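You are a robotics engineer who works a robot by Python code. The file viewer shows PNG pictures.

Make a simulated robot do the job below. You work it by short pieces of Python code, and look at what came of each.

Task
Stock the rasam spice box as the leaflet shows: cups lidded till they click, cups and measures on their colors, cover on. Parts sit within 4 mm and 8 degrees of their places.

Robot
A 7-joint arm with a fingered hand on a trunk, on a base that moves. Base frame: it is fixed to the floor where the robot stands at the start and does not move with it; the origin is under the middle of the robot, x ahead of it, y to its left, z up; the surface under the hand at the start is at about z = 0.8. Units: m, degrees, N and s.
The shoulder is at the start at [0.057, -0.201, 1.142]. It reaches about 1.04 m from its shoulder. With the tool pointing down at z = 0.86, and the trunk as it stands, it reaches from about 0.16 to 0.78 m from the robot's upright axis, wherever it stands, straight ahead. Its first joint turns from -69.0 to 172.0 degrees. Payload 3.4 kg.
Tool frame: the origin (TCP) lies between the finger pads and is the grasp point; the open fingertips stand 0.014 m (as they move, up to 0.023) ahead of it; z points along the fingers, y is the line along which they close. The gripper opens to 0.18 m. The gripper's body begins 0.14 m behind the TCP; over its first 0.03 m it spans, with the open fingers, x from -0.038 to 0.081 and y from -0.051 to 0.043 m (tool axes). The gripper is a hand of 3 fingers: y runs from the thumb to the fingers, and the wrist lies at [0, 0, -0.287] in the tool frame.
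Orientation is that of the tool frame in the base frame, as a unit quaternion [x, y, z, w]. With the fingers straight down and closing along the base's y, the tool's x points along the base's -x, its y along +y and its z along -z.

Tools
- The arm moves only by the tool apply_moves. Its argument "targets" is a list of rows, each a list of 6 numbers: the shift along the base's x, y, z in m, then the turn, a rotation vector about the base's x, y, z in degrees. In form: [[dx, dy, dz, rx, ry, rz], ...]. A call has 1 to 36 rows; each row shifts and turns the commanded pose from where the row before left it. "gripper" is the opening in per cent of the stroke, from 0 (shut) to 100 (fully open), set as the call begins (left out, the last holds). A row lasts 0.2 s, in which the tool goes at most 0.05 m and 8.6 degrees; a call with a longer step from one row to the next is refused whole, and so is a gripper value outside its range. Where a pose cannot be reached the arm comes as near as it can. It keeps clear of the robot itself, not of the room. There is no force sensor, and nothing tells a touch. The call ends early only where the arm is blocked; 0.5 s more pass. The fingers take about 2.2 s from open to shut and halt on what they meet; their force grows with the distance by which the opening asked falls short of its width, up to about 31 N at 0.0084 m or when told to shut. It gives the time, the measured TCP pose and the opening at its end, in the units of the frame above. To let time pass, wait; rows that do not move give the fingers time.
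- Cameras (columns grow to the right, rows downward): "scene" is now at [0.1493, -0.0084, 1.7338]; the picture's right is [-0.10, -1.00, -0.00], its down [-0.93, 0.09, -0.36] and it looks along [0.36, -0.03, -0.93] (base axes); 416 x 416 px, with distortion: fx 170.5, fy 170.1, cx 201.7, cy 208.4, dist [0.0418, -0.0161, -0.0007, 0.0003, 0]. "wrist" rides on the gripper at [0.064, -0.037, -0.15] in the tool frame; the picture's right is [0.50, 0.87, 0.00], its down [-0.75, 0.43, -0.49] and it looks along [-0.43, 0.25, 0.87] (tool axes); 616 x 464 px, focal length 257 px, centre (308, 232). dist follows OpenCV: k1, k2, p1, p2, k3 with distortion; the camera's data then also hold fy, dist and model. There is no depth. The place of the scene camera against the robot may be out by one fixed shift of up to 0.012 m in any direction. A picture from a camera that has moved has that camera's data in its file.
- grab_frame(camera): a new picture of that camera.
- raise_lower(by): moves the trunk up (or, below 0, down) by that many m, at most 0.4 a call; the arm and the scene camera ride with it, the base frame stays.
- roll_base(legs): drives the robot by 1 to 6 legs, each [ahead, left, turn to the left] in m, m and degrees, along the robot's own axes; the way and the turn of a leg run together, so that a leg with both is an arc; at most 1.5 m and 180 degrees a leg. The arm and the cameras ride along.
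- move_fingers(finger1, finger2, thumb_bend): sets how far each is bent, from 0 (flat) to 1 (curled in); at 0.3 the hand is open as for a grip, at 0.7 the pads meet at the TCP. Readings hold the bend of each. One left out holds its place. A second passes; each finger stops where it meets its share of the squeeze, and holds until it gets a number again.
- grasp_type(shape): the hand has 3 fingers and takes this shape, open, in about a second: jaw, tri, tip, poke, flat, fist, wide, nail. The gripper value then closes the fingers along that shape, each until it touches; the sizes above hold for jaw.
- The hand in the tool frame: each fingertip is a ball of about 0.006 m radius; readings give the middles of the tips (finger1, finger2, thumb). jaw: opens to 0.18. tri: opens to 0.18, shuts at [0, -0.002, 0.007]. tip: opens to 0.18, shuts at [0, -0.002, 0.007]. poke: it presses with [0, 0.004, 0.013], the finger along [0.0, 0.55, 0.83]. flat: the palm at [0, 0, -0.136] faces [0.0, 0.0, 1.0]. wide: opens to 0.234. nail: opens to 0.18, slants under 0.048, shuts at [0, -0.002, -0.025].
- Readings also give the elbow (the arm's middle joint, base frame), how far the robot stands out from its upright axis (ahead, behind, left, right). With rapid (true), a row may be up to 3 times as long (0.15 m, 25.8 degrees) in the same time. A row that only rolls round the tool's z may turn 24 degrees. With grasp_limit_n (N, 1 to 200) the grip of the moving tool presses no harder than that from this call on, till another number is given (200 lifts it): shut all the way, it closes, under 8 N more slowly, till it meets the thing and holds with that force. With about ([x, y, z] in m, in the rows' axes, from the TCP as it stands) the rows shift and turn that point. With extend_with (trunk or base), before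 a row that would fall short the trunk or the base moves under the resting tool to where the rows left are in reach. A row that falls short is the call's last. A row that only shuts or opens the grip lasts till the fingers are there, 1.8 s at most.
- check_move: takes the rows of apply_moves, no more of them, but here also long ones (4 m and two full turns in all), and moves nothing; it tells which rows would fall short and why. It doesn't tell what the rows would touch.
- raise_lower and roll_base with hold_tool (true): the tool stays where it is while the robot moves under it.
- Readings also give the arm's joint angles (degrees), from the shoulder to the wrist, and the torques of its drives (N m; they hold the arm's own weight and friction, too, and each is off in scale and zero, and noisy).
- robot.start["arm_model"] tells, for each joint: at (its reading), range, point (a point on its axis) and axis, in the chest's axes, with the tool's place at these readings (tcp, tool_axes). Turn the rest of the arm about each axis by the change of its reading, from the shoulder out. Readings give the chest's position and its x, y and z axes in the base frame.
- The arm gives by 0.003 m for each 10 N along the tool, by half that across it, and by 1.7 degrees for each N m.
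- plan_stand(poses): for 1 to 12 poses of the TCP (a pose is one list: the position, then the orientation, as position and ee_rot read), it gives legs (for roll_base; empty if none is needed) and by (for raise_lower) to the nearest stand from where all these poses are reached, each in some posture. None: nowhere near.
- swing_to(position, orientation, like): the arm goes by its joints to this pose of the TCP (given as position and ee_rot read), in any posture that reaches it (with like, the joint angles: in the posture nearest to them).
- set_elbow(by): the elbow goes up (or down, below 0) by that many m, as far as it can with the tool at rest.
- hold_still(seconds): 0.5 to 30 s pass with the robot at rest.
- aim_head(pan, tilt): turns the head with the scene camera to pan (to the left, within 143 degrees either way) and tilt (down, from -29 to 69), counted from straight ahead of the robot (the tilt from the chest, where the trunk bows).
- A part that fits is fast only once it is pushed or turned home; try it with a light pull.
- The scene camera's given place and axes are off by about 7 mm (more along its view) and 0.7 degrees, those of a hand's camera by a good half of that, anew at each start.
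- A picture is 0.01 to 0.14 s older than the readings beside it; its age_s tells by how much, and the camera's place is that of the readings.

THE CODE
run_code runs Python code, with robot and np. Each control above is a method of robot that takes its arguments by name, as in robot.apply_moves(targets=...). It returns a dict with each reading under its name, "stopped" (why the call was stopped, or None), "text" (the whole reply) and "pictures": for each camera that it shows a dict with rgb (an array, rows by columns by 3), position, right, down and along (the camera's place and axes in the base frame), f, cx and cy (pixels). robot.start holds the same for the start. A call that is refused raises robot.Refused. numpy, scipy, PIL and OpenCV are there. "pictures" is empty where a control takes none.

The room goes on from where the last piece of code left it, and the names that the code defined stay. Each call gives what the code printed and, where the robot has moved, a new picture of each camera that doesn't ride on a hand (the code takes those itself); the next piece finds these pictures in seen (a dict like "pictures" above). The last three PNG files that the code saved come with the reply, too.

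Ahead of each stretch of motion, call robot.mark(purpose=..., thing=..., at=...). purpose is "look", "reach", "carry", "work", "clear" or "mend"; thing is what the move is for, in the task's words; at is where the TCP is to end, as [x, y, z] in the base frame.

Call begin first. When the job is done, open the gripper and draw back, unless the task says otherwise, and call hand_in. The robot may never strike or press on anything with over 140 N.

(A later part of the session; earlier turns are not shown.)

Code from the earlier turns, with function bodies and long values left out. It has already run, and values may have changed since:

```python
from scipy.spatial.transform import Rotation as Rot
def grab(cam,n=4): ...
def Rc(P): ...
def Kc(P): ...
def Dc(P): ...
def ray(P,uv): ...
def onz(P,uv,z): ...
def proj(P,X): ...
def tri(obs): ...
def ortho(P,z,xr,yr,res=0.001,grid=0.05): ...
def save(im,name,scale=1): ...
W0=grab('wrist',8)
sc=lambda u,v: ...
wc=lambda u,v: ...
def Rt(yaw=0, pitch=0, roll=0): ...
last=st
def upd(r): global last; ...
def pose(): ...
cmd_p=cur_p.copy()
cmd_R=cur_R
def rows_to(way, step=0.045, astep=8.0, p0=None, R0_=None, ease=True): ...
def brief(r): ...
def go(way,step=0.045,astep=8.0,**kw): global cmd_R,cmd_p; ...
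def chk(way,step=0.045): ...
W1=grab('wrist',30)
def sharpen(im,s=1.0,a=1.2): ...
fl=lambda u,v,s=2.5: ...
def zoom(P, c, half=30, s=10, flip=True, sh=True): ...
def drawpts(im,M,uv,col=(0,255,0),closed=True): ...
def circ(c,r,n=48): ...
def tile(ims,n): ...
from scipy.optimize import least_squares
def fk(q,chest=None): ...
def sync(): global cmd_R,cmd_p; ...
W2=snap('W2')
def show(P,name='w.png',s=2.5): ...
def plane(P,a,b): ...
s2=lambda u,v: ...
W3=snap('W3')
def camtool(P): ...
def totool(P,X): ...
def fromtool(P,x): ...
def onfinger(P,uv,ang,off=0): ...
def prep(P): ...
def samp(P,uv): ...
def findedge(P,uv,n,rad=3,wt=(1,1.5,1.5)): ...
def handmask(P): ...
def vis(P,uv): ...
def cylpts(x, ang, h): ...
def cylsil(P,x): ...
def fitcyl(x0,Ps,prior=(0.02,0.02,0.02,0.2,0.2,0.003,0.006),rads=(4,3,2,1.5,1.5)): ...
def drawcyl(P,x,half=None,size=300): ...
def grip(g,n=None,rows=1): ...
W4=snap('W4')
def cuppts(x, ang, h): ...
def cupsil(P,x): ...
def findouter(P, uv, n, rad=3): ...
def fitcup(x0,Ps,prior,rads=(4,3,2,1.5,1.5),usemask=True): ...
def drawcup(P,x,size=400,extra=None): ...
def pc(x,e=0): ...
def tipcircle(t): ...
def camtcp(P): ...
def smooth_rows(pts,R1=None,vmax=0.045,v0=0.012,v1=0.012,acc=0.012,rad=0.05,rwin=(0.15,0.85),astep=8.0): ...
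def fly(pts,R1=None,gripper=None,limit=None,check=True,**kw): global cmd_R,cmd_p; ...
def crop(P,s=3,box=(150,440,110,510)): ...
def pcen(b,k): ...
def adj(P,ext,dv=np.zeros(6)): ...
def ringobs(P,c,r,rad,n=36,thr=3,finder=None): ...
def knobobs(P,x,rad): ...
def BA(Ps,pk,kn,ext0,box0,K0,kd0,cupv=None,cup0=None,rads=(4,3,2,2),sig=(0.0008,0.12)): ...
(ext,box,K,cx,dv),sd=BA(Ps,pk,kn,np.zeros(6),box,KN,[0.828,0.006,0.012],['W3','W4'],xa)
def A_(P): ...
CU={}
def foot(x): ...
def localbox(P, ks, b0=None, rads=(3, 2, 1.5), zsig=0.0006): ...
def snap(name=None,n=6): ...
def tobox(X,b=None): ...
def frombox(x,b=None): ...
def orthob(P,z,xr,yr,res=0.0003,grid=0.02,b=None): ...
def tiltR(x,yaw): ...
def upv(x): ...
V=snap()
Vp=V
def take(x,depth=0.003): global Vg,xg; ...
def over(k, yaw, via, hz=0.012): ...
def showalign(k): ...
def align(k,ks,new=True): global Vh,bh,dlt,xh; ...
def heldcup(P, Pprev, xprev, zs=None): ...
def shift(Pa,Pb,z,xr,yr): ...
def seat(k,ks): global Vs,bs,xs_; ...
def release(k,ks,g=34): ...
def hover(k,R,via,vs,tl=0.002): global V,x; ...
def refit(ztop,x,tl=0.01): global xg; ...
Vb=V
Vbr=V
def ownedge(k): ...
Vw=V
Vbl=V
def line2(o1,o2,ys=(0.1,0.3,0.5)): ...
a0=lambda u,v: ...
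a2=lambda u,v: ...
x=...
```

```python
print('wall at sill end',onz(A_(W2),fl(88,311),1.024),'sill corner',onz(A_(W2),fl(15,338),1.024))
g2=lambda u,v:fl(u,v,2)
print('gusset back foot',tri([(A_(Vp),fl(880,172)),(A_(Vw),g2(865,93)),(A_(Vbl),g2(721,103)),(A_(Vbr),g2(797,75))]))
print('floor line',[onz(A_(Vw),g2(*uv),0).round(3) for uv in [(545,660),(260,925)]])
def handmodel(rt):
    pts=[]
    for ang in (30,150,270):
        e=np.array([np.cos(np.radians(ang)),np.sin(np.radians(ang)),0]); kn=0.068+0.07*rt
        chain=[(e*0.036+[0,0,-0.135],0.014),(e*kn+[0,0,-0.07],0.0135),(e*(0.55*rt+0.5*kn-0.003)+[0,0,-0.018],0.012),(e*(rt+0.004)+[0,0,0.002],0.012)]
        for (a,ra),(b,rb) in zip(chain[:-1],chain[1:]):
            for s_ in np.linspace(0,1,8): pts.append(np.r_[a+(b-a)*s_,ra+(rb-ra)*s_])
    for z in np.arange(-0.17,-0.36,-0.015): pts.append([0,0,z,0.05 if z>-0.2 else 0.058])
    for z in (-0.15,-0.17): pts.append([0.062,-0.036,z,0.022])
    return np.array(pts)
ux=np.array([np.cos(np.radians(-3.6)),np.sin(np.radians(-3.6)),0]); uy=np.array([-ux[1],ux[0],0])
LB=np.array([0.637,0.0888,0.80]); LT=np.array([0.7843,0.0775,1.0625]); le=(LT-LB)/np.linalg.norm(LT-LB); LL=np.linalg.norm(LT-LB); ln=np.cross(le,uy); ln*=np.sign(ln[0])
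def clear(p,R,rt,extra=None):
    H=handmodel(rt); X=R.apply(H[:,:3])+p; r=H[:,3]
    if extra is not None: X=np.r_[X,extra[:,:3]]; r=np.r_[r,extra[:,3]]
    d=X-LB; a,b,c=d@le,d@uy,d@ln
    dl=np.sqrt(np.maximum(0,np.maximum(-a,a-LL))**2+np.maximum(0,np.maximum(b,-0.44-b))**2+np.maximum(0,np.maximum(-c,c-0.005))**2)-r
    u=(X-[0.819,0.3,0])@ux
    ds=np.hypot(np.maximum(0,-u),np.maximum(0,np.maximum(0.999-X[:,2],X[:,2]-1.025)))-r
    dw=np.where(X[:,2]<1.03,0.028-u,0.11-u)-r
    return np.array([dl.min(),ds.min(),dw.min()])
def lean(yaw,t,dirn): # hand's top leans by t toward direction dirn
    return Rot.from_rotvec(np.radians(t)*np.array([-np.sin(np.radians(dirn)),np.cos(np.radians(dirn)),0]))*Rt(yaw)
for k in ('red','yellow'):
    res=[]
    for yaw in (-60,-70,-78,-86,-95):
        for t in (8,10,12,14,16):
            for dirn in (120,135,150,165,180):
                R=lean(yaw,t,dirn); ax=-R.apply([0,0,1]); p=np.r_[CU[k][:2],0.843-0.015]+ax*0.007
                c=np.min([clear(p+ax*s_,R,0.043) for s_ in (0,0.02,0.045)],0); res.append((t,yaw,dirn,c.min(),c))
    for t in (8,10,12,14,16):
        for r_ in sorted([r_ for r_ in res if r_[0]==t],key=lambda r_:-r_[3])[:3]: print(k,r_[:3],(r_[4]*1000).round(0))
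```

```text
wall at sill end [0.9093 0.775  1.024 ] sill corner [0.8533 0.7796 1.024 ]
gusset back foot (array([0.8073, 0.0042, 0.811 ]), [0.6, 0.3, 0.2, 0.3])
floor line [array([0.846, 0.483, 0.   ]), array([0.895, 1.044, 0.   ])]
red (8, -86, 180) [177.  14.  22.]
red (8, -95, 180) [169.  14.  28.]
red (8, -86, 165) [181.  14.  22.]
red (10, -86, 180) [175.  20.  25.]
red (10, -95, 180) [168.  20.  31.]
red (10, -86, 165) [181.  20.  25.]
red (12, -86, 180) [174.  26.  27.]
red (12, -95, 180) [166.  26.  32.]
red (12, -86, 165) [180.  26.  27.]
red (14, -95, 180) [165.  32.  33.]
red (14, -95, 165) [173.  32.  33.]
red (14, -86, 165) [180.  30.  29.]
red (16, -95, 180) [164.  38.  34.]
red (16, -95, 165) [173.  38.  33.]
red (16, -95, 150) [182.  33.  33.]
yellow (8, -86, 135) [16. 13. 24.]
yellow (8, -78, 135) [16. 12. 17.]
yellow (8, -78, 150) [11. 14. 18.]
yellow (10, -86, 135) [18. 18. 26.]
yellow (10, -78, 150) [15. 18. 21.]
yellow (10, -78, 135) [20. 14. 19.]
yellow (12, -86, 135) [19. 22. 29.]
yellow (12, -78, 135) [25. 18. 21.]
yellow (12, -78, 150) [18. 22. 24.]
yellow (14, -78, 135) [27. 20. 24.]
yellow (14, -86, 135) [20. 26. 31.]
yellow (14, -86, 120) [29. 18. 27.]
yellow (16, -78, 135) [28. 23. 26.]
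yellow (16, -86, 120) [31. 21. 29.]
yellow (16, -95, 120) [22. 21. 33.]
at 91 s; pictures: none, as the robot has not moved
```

```python
def pathclear(rows,rt):
    p,R=cmd_p.copy(),cmd_R; c=[]
    for r_ in rows:
        for h in (0.5,0.5):
            p=p+np.array(r_[:3])*h; R=Rot.from_rotvec(np.array(r_[3:])*h,degrees=True)*R; c.append(clear(p,R,rt))
    return np.min(c,0)
def flysafe(pts,R1=None,rt=0.045,gripper=None,limit=None,**kw):
    rows,p,R=smooth_rows(pts,R1,**kw); c=pathclear(rows,rt); print('clearance leaflet/sill/wall mm',(c*1000).round(0))
    assert c.min()>0.011
    return fly(pts,R1,gripper=gripper,limit=limit,**kw)
def hover2(k,R,via,vs,dep=0.015):
    global V,x
    c=CU[k]; ax=-R.apply([0,0,1]); g=np.r_[c[:2],0.843-dep]+ax*0.007; pre=g+ax*0.045
    robot.mark(purpose='reach',thing=k+' cup',at=g.tolist())
    flysafe([(cmd_p[0],cmd_p[1],0.925)]+via+[pre],R,gripper=42,v0=0.025,rwin=(0.2,0.75))
    V=snap(); show(V,s=2)
    x,e=fitcup(np.r_[c[:5],0.0252,0.043,0.0243],[A_(V)]+[A_(P) for P in vs],(0.02,0.02,0.001,.002,.002,0.0002,0.0002,0.0002),rads=(4,3,2,1.5)); pc(x,e)
    save(tile([drawcup(A_(P),x,380) for P in [V]+vs],4),'a.png')
b=release('blue',['yellow','red'])
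hover2('red',lean(-82,10,175),[(0.70,0.31,0.925)],[Vbr])
```

```text
t 92.1 p [ 0.4808 -0.1704  0.8602] err mm [0.2 0.6 0.6] rot err [-0.1  0.1  0.1] grip 0.0608 q [89.7, 88.6, -82.3, 109.5, 89.5, -90.8, 8.9] base [0.014, 0.3882, -0.1]
tips [[0.0308, 0.0192, 0.0068], [-0.0309, 0.0176, 0.0069], [-0.0001, -0.0367, 0.0068]]
box shift mm [ 0.6 -0.1  0.7] deg -0.2 res 0.36 [('yellow', 22), ('red', 33)]
in-hand shift px [-0.84 -0.54] ncc 0.924 mm [-0.7 -0.1  0. ]
[ 0.4849 -0.1684  0.8623] [-0.5  1.3] [0.0252 0.043  0.0244] 0
t 93.1 p [ 0.4802 -0.1712  0.8843] err mm [-0.4 -0.2 -3.3] rot err [-0.1 -0.1  0.1] grip 0.0612 q [91.2, 88.5, -79.9, 109.5, 90.9, -94.5, 9.0] base [0.014, 0.3882, -0.1]
clearance leaflet/sill/wall mm [39. 20. 29.]
t 96.9 p [0.7719 0.3201 0.8788] err mm [ 0.4 -0.7 -0.4] rot err [-0.2  0.2  0.1] grip 0.0758 q [94.6, 19.8, -85.1, 76.7, 78.0, -89.1, 48.4] base [0.014, 0.3881, -0.1]
[0.78   0.32   0.8421] [-0.  0.] [0.0256 0.043  0.0242] 0.26
at 97 s; pictures: scene, w.png, a.png
```

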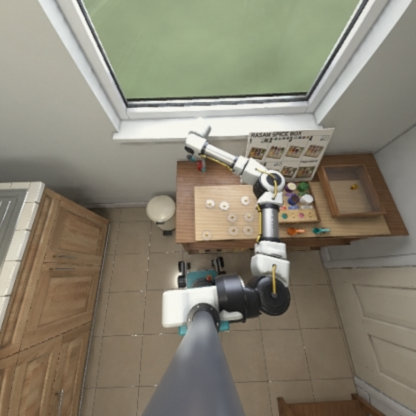

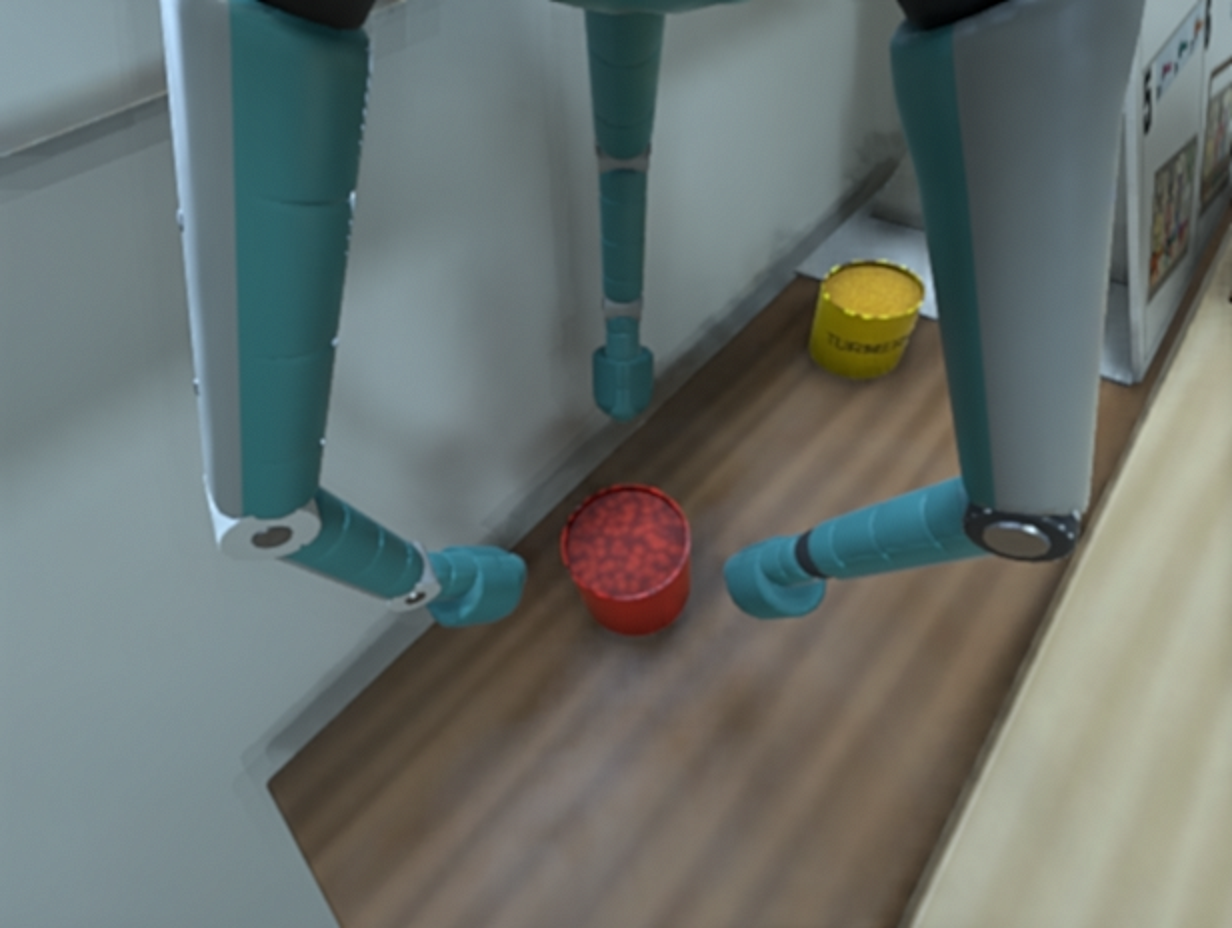

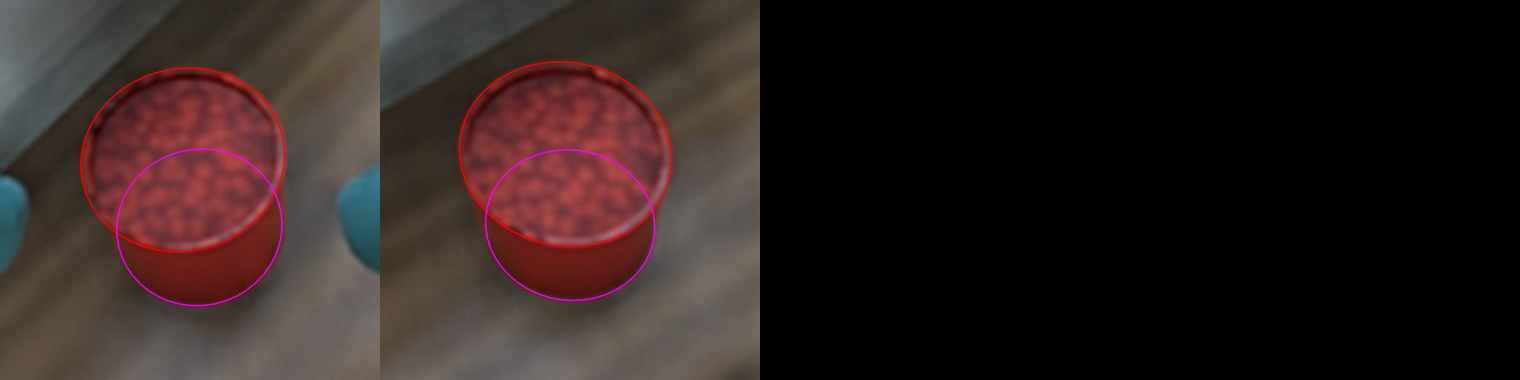

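```python
Vr=V
def take2(x,dep=0.015):
    global Vg,xg
    ax=-cmd_R.apply([0,0,1]); g=np.r_[x[:2]-[0.001,0.001],0.843-dep]+ax*0.008
    go([(g+ax*0.022,None,0.03),(g,None,0.012)])
    grip(0,12)
    Vg=snap(); refit(0.843,np.r_[x[:3],0,0,x[5:]],0.05)
take2(x)
```

```text
t 98.0 p [0.7794 0.3197 0.8344] err mm [ 1.8  0.6 -1.5] rot err [-0.2  0.2  0.1] grip 0.0758 q [91.1, 19.0, -86.1, 74.6, 75.3, -85.8, 47.5] base [0.014, 0.3882, -0.1]
t 99.8 p [0.7795 0.3193 0.834 ] err mm [ 1.9  0.2 -1.9] rot err [-0.2  0.1  0.1] grip 0.0466 q [91.0, 19.1, -86.1, 74.7, 75.3, -85.8, 47.6] base [0.014, 0.3882, -0.1]
tips [[0.0258, 0.0144, 0.0067], [-0.0262, 0.015, 0.0071], [-0.0002, -0.0278, 0.0055]]
[0.7845 0.3199 0.843 ] [0.3 0.6] [0.0257 0.043  0.0247] 0.14
in tool [-0.0006  0.0049 -0.0075] axis in tool [-0.0493  0.1757 -0.9832] (array([-0.0004,  0.0014]), np.float64(0.0292044029605167))
at 100 s; pictures: scene, g.png
```

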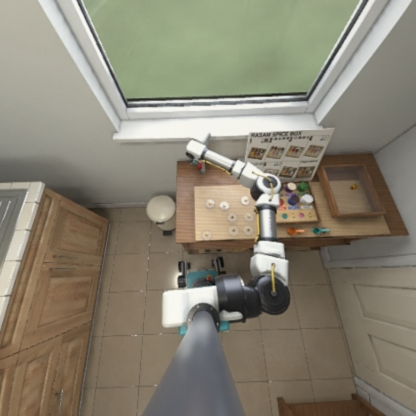

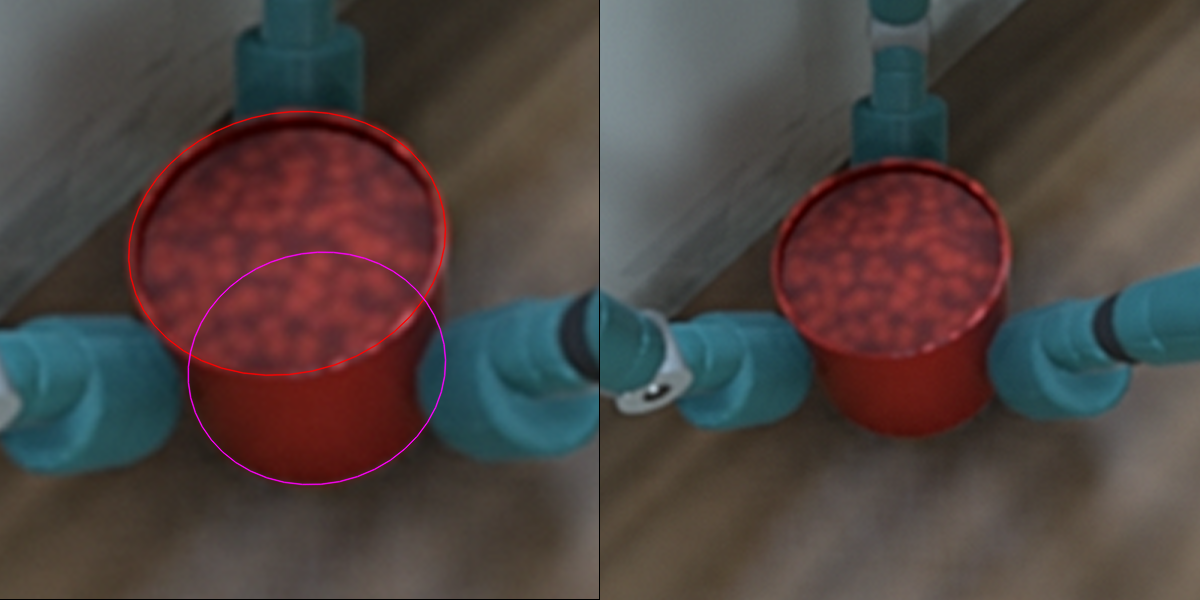

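```python
def over2(k,R,via,hz=0.014):
    ft=Vg['tR'].inv().apply(foot(xg)-camtcp(Vg))
    tgt=pcen(box,k)+[0,0,hz]-R.apply(ft)-np.array([0.0012,-0.0005,-0.0018])
    robot.mark(purpose='carry',thing=k+' cup',at=(tgt-[0,0,hz+0.0095]).tolist())
    r=flysafe(via+[(tgt[0],tgt[1],0.925),tgt],R,rt=0.03,rwin=(0.3,0.8),v1=0.008)
    print(r['fingertips'])
over2('red',Rot.from_euler('z',5,degrees=True)*cmd_R,[cmd_p+[-0.006,0,0.035],(0.69,0.29,0.925)])
align('red',['yellow']); ownedge('red')
show(Vh,s=2)
```

```text
clearance leaflet/sill/wall mm [61. 23. 24.]
t 103.8 p [ 0.4828 -0.0993  0.8796] err mm [-0.  -1.6  1.1] rot err [-0.1  0.4  0.2] grip 0.0463 q [86.5, 93.3, -78.1, 125.7, 85.8, -83.1, 19.7] base [0.0139, 0.3882, -0.1]
[[0.025, 0.0132, 0.0076], [-0.0249, 0.0138, 0.007], [-0.0002, -0.0278, 0.0055]]
box shift mm [-0.6  0.1  1.3] deg 0.0 res 0.1 [('yellow', 36)]
in-hand shift px [-0.18 -0.71] ncc 0.809 mm [-0.5  0.3  0. ]
[ 0.4883 -0.0989  0.8861] [0.3 0.8] [0.0252 0.043  0.0247] 0
in tool [-0.0007  0.0045 -0.0079] (array([-0.0001,  0.0004]), np.float64(0.02818778842538693)) cam-cmd [ 2.3131 -1.5071 -0.8327]
pocket-foot mm [ -1.161    1.5114 -13.8773] pocket-top [ -1.7449   1.7201 -56.8729]
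own pocket edge residual mm [ 0.4  0.4  0.2  0.5  0.4  0.3  0.   0.3  0.2  0.1 -0.1  0.1 -0.   0.1 -0.  -0.1 -0.3 -0.2 -0.5 -0.4 -0.  -0.2]
at 104 s; pictures: scene, a.png, w.png
```

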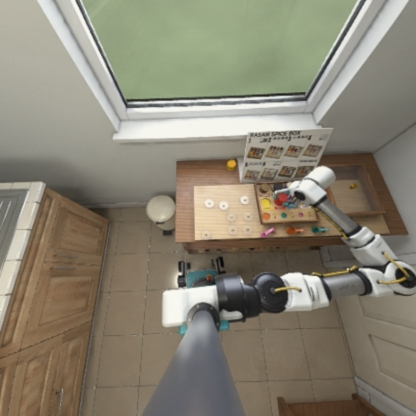

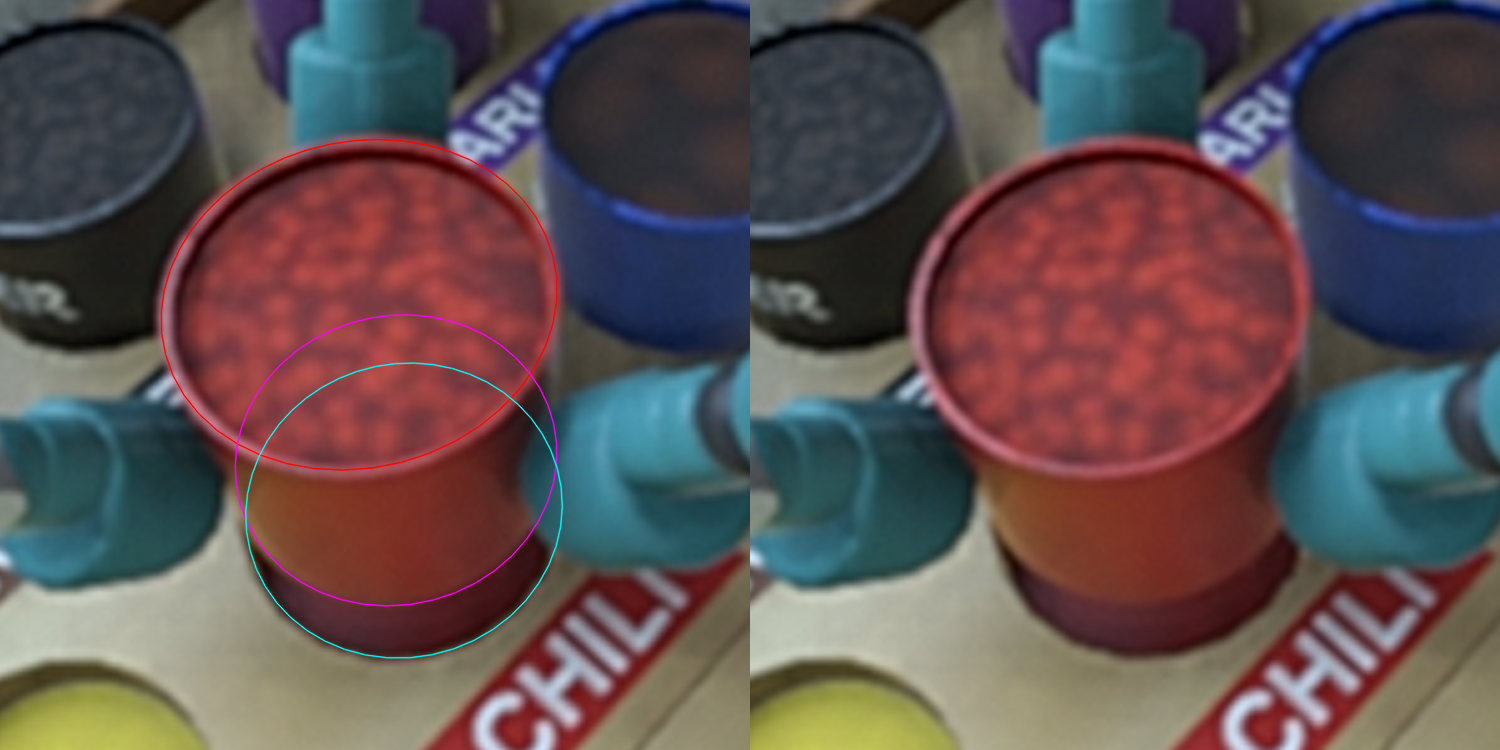

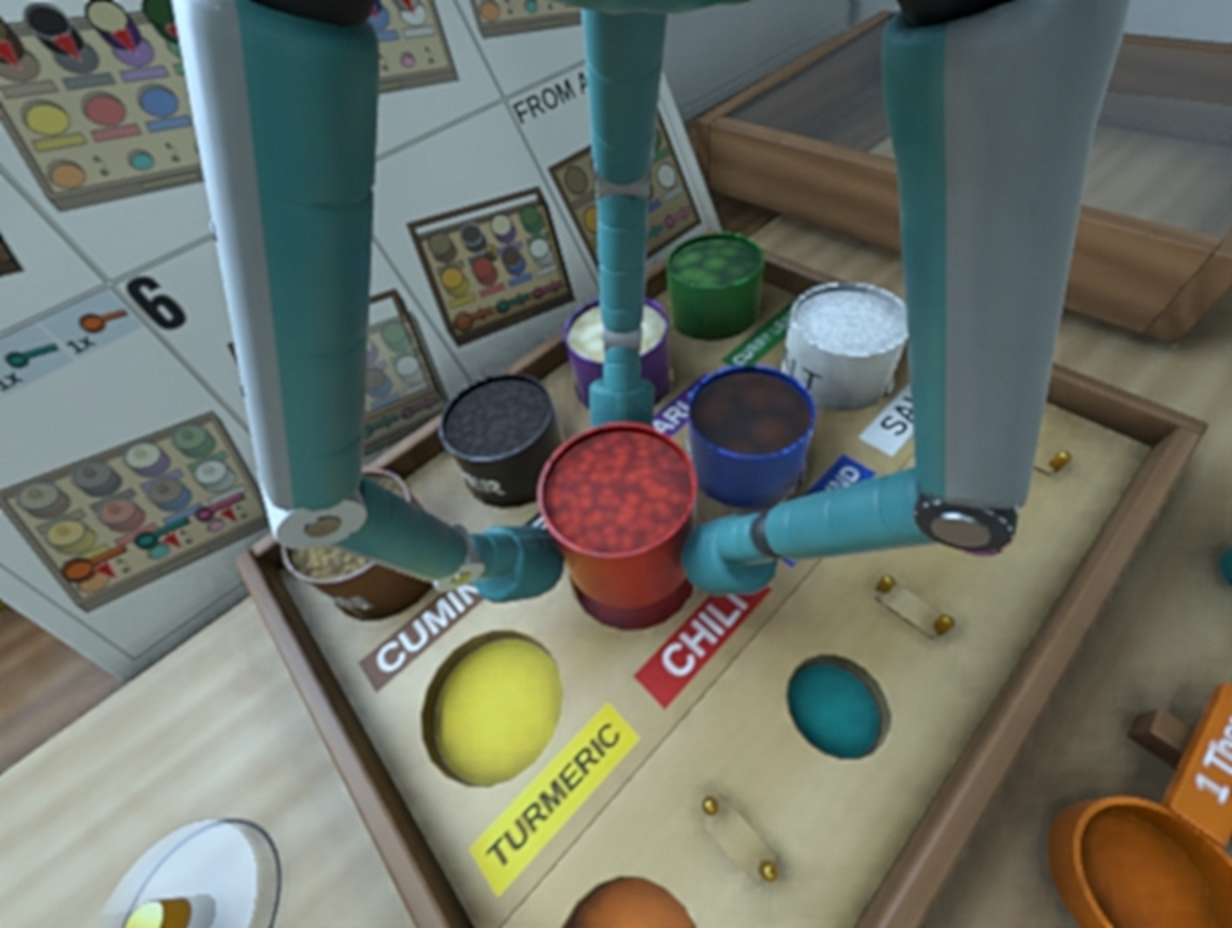

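```python
Vchi=Vh
dlt[:2]=[-0.001,0.0011]; dlt[2]=-0.0148
seat('red',['yellow'])
```

```text
t 105.3 p [ 0.4828 -0.0961  0.8538] err mm [ 1.   0.5 -0.4] rot err [-0.   0.2  0.1] grip 0.0463 q [84.3, 93.8, -79.1, 126.6, 83.8, -80.1, 20.4] base [0.014, 0.3882, -0.1]
[[0.0249, 0.0143, 0.0073], [-0.024, 0.015, 0.0066], [-0.0002, -0.0278, 0.0055]]
box shift mm [-0.7  0.8  1.8] deg 0.0 res 0.2 [('yellow', 36)]
in-hand shift px [-0.27 -0.31] ncc 0.822 mm [-0.3  0.1  0. ]
[ 0.4869 -0.0961  0.8611] [0.3 0.7] [0.0252 0.043  0.0247] 0
pocket-top mm [ -0.4824  -0.3678 -31.3801]
at 105 s; pictures: scene, a.png
```

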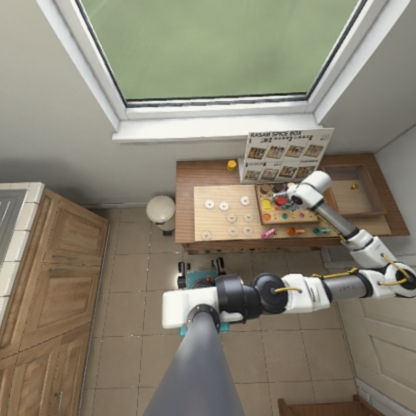

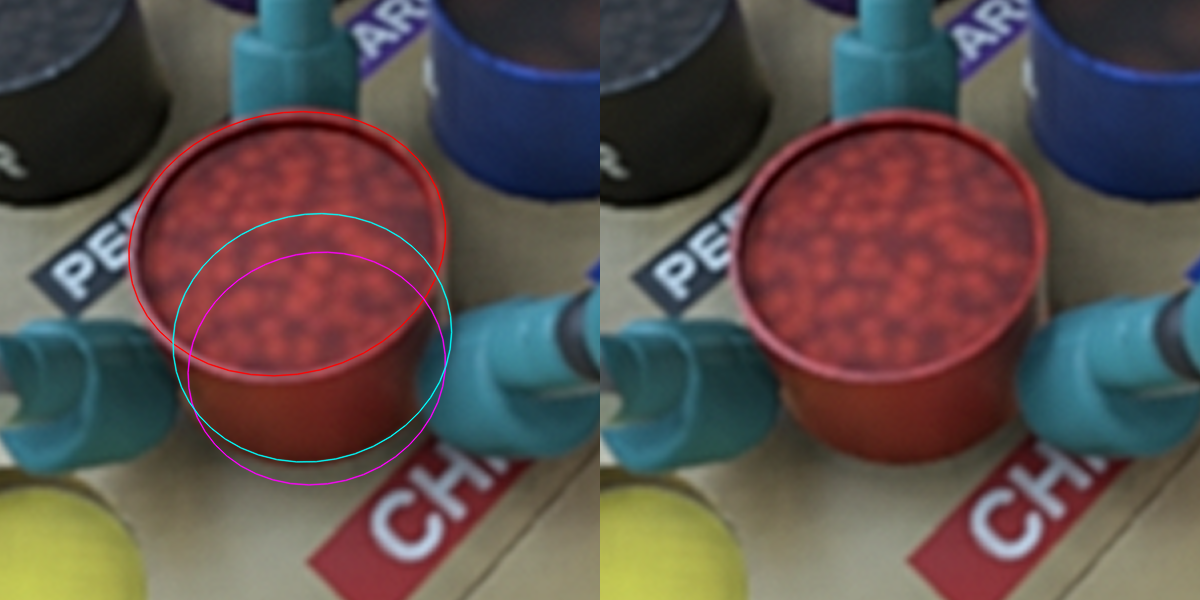

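```python
b=release('red',['yellow'],36)
x,e=fitcup(np.r_[CU['yellow'][:2],0.843,0,0,0.0252,0.043,0.0243],[A_(P) for P in (Vr,Vbr,Vb)],(0.02,0.02,0.001,.002,.002,0.0002,0.0002,0.0002),rads=(4,3,2,1.5)); pc(x,e); CU['yellow']=x
hover2('yellow',lean(-80,12,135),[(0.62,0.17,0.925),(0.745,0.175,0.91)],[Vr],dep=0.016)
```

```text
t 106.6 p [ 0.4825 -0.0961  0.8533] err mm [ 0.7  0.5 -0.9] rot err [-0.1  0.4  0.2] grip 0.0638 q [84.3, 93.8, -79.1, 126.6, 83.8, -80.0, 20.4] base [0.014, 0.3882, -0.1]
tips [[0.0327, 0.0189, 0.0072], [-0.0338, 0.0189, 0.0074], [0.0005, -0.038, 0.0068]]
box shift mm [-0.5  0.9  1.4] deg 0.0 res 0.14 [('yellow', 31)]
in-hand shift px [0.32 0.56] ncc 0.823 mm [ 0.5 -0.2  0. ]
[ 0.4874 -0.0964  0.8605] [0.3 0.7] [0.0252 0.043  0.0247] 0
t 107.6 p [ 0.4817 -0.0966  0.8807] err mm [-0.1  0.  -1.5] rot err [-0.   0.2  0.1] grip 0.0645 q [86.0, 93.6, -76.1, 126.5, 86.4, -83.8, 20.2] base [0.014, 0.3882, -0.1]
[0.7635 0.1297 0.8413] [0.  0.1] [0.0253 0.0419 0.0243] 0.45
clearance leaflet/sill/wall mm [24. 18. 30.]
t 110.6 p [0.7568 0.1372 0.8774] err mm [ 0.9 -0.2 -0.5] rot err [0.  0.  0.2] grip 0.0753 q [92.6, 36.0, -82.4, 84.4, 73.5, -95.1, 36.9] base [0.014, 0.3881, -0.1]
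[0.7634 0.1305 0.843 ] [0.  0.1] [0.0254 0.042  0.0241] 0.47
at 111 s; pictures: scene, w.png, a.png
```

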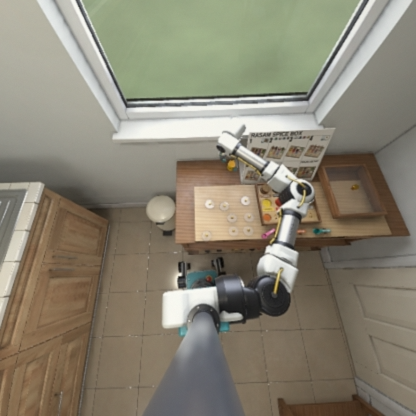

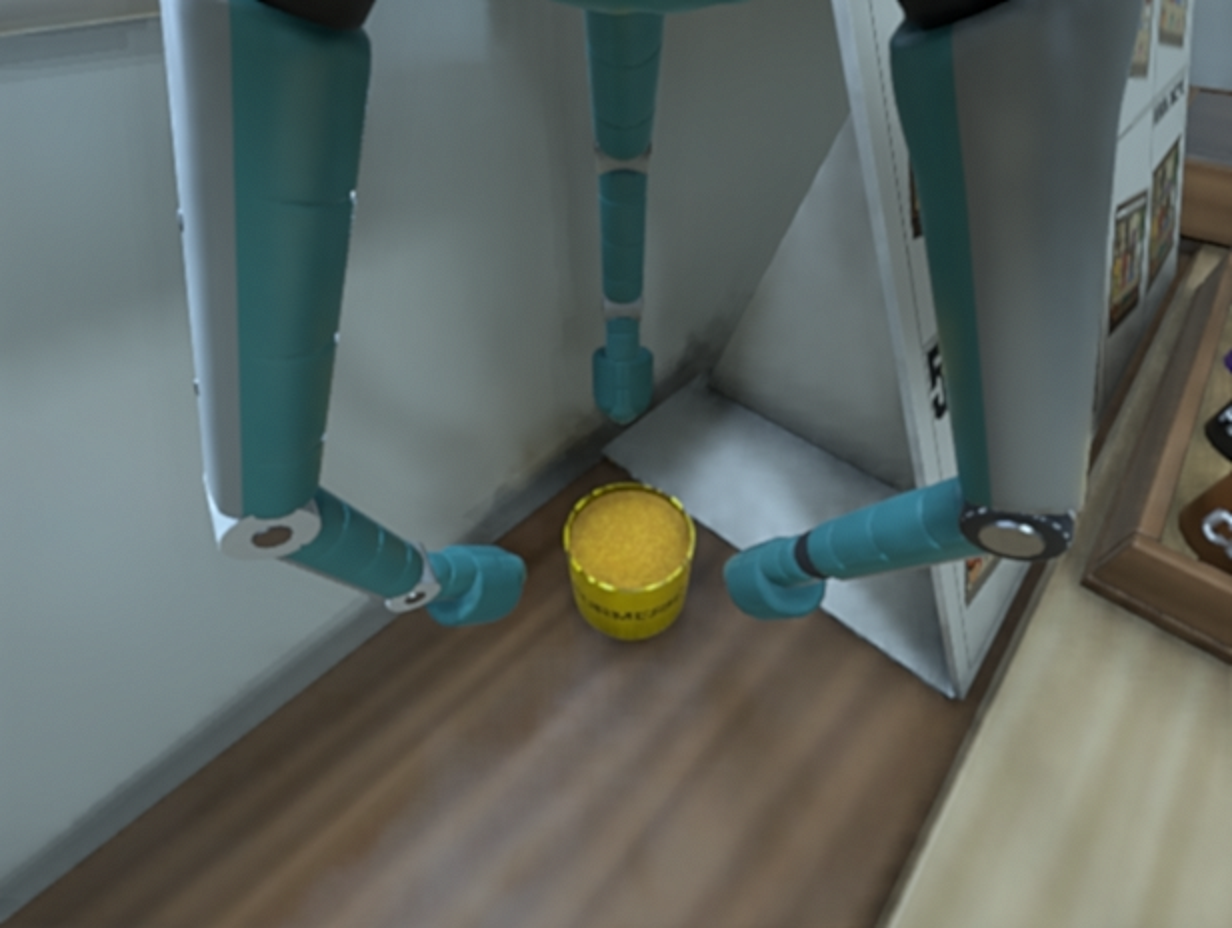

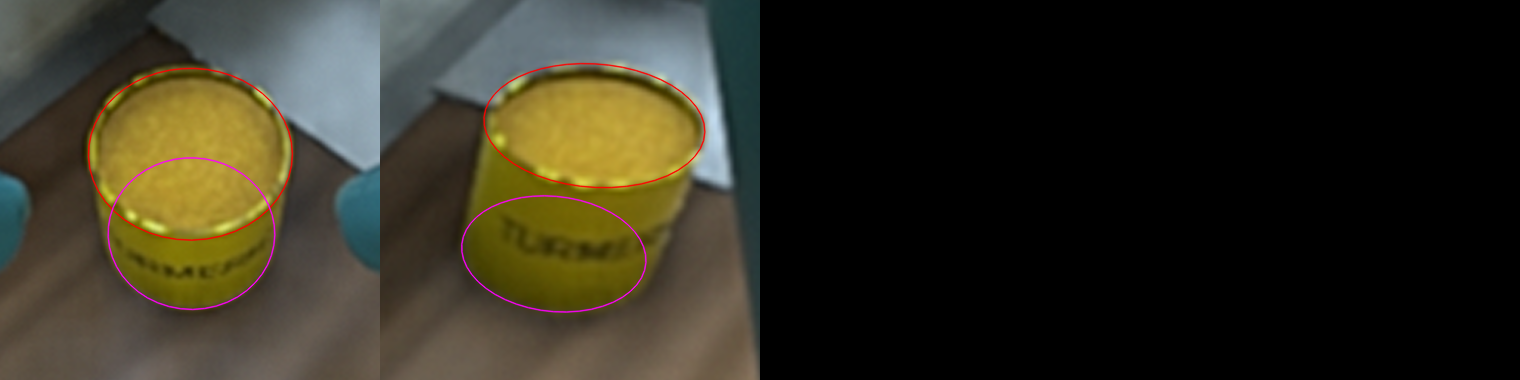

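```python
take2(x,0.0135)
```

```text
t 111.7 p [0.7633 0.1309 0.8353] err mm [ 2.1  0.2 -2. ] rot err [0.  0.  0.2] grip 0.0753 q [89.3, 35.8, -83.2, 82.6, 71.1, -91.6, 35.8] base [0.014, 0.3882, -0.1]
t 113.3 p [0.7634 0.1304 0.8351] err mm [ 2.2 -0.3 -2.2] rot err [0.  0.  0.2] grip 0.0452 q [89.2, 35.9, -83.2, 82.6, 71.1, -91.6, 35.8] base [0.014, 0.3882, -0.1]
tips [[0.026, 0.0147, 0.0066], [-0.0254, 0.0152, 0.0069], [0.0004, -0.0272, 0.007]]
[0.7665 0.1321 0.843 ] [-1.7 -1.3] [0.0251 0.043  0.0249] 0.18
in tool [-0.0004  0.0036 -0.0088] axis in tool [-0.1376  0.1019 -0.9852] (array([0.0002, 0.0017]), np.float64(0.02891121658044529))
at 113 s; pictures: scene, g.png
```

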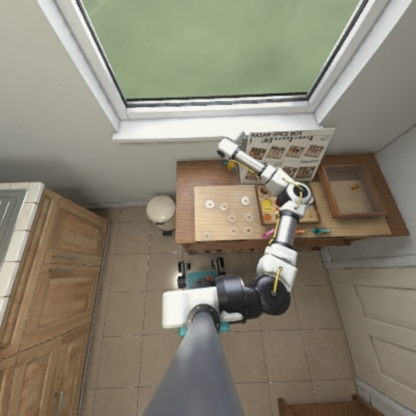

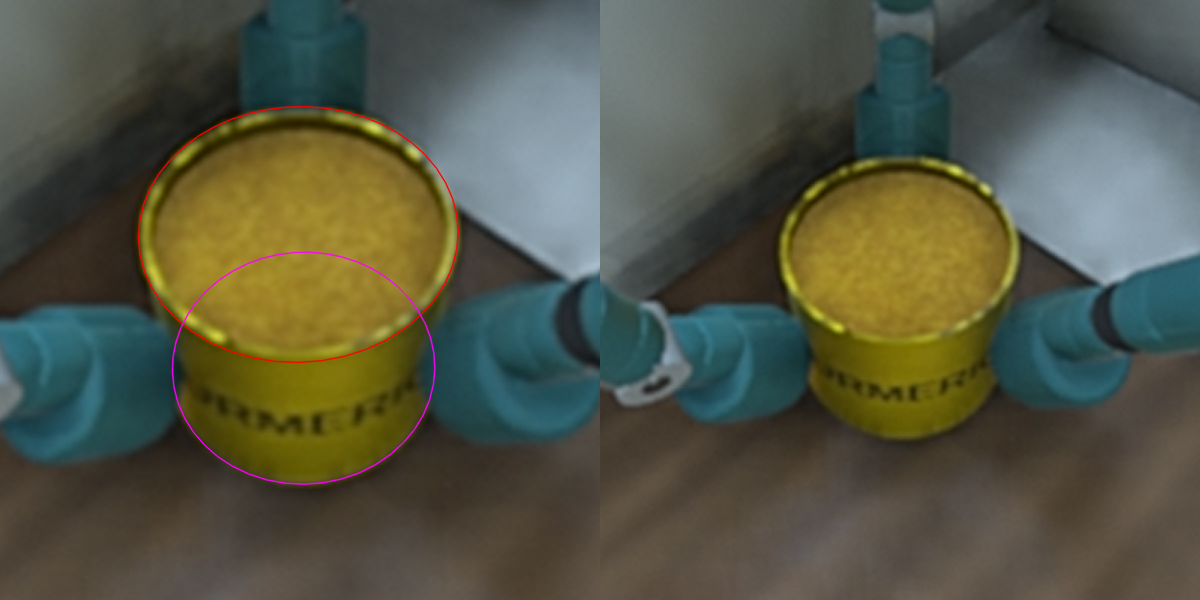

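```python
xg,e=fitcup(np.r_[xg[:2],0.8425,0,0,0.0252,0.0425,0.0244],[A_(Vg)],(0.02,0.02,0.00001,.02,.02,0.002,0.00001,0.00001),rads=(3,2,1.5)); pc(xg,e)
over2('yellow',Rot.from_euler('z',-10,degrees=True)*cmd_R,[cmd_p+[-0.004,0.008,0.03],(0.73,0.19,0.905),(0.60,0.14,0.925)],hz=0.018)
def ownbox(P,k,span=70,zc=0.8285):
    Q=A_(P); b=box.copy(); b[3]=zc
    for rad in (4,2.5,1.5):
        c=pcen(b,k); d=Q['position']-c; a0=np.arctan2(d[1],d[0])
        A,e,n=ringobs(Q,c,box[6],rad,n=72); s_=np.abs((A-a0+np.pi)%(2*np.pi)-np.pi)<np.radians(span)
        X=onz(Q,e[s_],c[2])[:,:2]; o=least_squares(lambda z:(np.linalg.norm(X-c[:2]-z,axis=1)-0.0257)*1000,[0,0],loss='soft_l1',f_scale=0.3,x_scale=0.001); b[:2]+=o.x
    print('own shift',(b-box)[:2]*1000,o.fun.round(1)); return b
Vh=snap(); bh=ownbox(Vh,'yellow',60); xh=heldcup(Vh,Vg,xg); dlt=pcen(bh,'yellow')-foot(xh); print(dlt*1000,(pcen(bh,'yellow')-xh[:3])*1000,(camtcp(Vh)-cmd_p)*1000); showalign('yellow'); show(Vh,s=2)
```

```text
[0.7668 0.1315 0.8425] [-0.1 -0. ] [0.0254 0.0425 0.0244] 0.2
clearance leaflet/sill/wall mm [27. 24. 26.]
t 116.6 p [ 0.4876 -0.027   0.879 ] err mm [ 0.6 -1.4 -2.6] rot err [-0.1  0.5 -0.2] grip 0.0457 q [85.3, 81.6, -75.9, 134.0, 78.8, -97.1, 51.3] base [0.0139, 0.3882, -0.1]
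[[0.026, 0.0147, 0.0066], [-0.0254, 0.0152, 0.0069], [0.0004, -0.0272, 0.007]]
own shift [-1.2366  0.8687] [-0.1  0.3  0.1  0.   0.2  0.   0.1 -0.2 -0.2 -0.  -0.2  0.3  0.3 -0.  -0.2 -0.2 -0.1 -0.  -0.   0.2 -0.   0.   0.3  0. ]
in-hand shift px [0.24 0.06] ncc 0.847 mm [0.2 0.  0. ]
[ 0.4902 -0.0258  0.8881] [-0.3  0.6] [0.0254 0.0425 0.0244] 0
[ -0.0128   1.2217 -17.1129] [ -0.4362   1.0184 -59.6103] [ 0.4908 -0.7336 -1.9969]
at 117 s; pictures: scene, a.png, w.png
```

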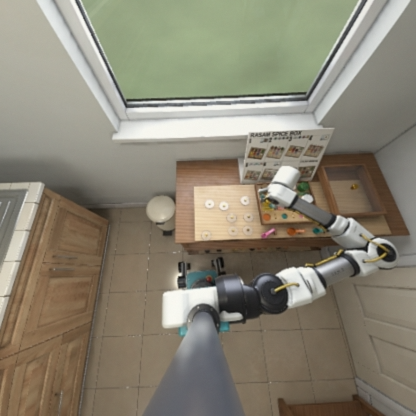

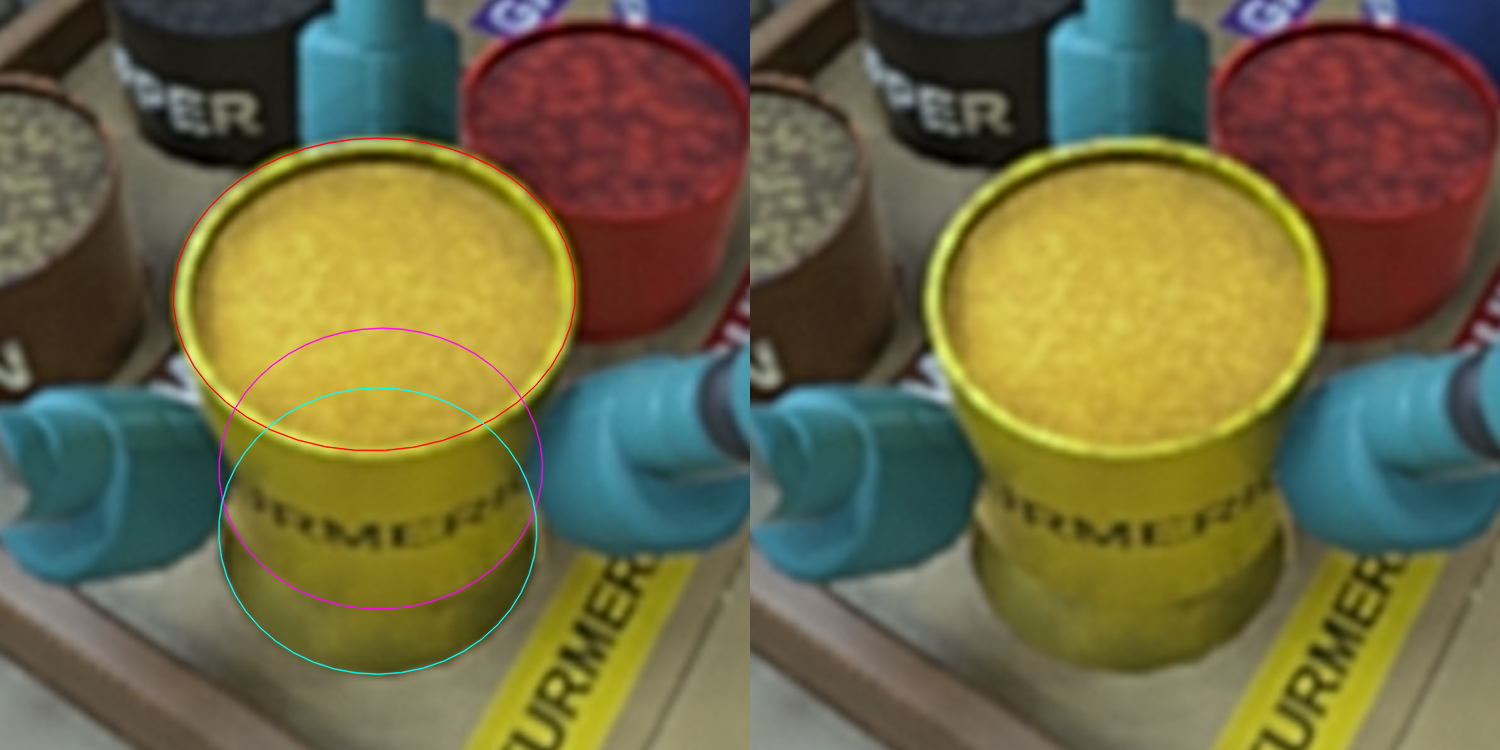

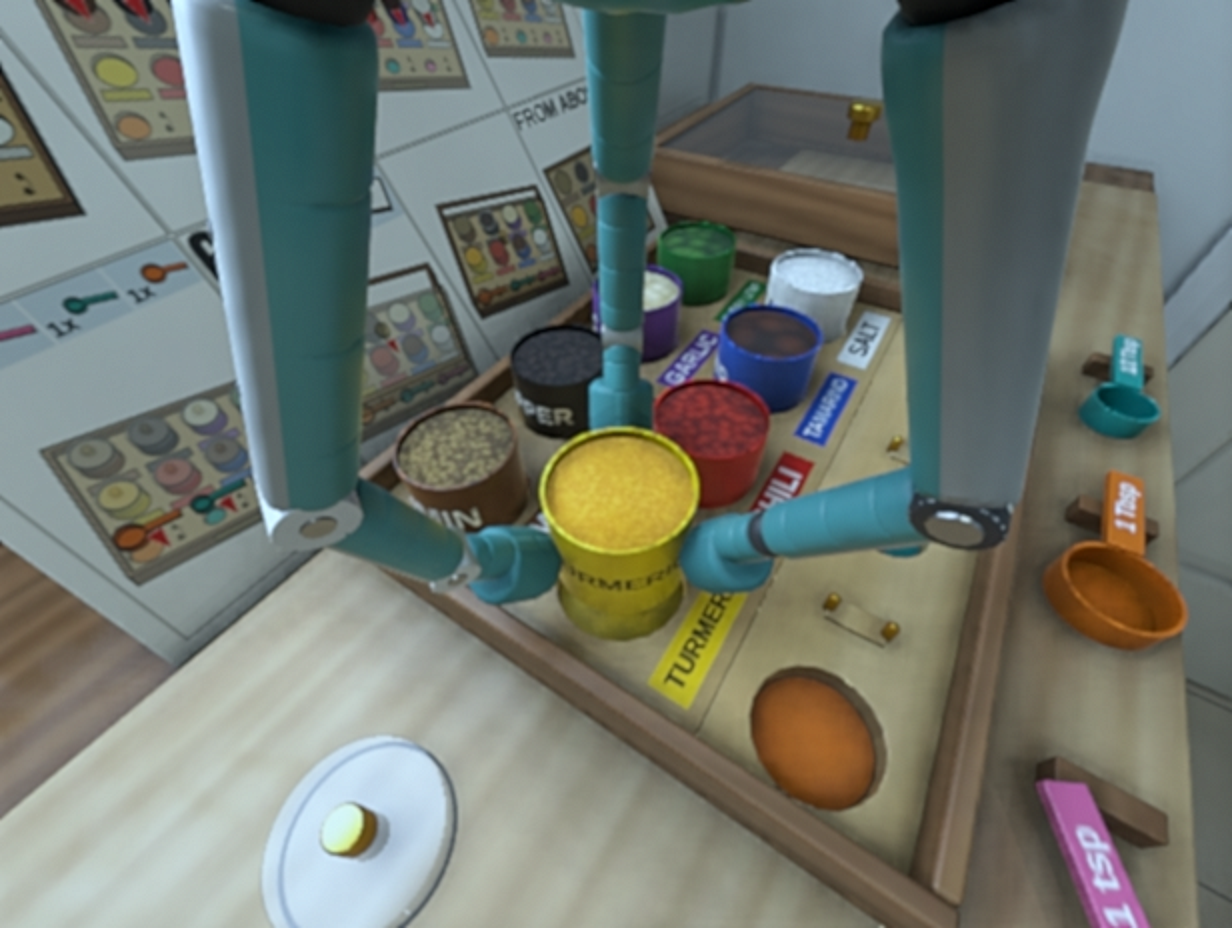

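```python
Vtur=Vh
p=cmd_p+[0,0.0008,0]; z=cmd_p[2]-0.0171
go([((p[0],p[1],z+0.004),None,0.008),((p[0],p[1],z-0.0092),None,0.005)]); print(last['fingertips'])
Vs=snap(); xs_=heldcup(Vs,Vg,xg); print((pcen(bh,'yellow')-xs_[:3])*1000)
save(tile([drawcup(A_(Vs),xs_,600,[circ(pcen(bh,'yellow'),box[6])]),zoom(Vs,proj(A_(Vs),xs_[:3]-[0,0,0.0215]),75,4)[0]],2),'a.png')
ims=[]
for P,k,h in [(Vtur,'l1',55),(Vb,'l1',45),(W3,'l3',32),(W4,'l3',40),(Vw,'l3',45),(Vbl,'l4',45)]:
    ims.append(zoom(P,proj(A_(P),K[k][:3]-[0,0,0.012]),h,250/h)[0])
save(tile(ims,3),'b.png')
```

```text
t 118.0 p [ 0.4883 -0.0257  0.8572] err mm [ 1.3 -0.9  1.9] rot err [-0.1  0.1 -0.2] grip 0.0458 q [82.4, 81.8, -77.5, 134.2, 75.2, -93.9, 52.0] base [0.014, 0.3882, -0.1]
[[0.026, 0.0147, 0.0066], [-0.0254, 0.0152, 0.0069], [0.0004, -0.0272, 0.007]]
in-hand shift px [-0.07  0.11] ncc 0.855 mm [ 0.  -0.1  0. ]
[ 0.4916 -0.0257  0.8649] [-0.3  0.1] [0.0254 0.0425 0.0244] 0
[ -1.8911   0.9179 -36.3549]
at 118 s; pictures: scene, a.png, b.png
```

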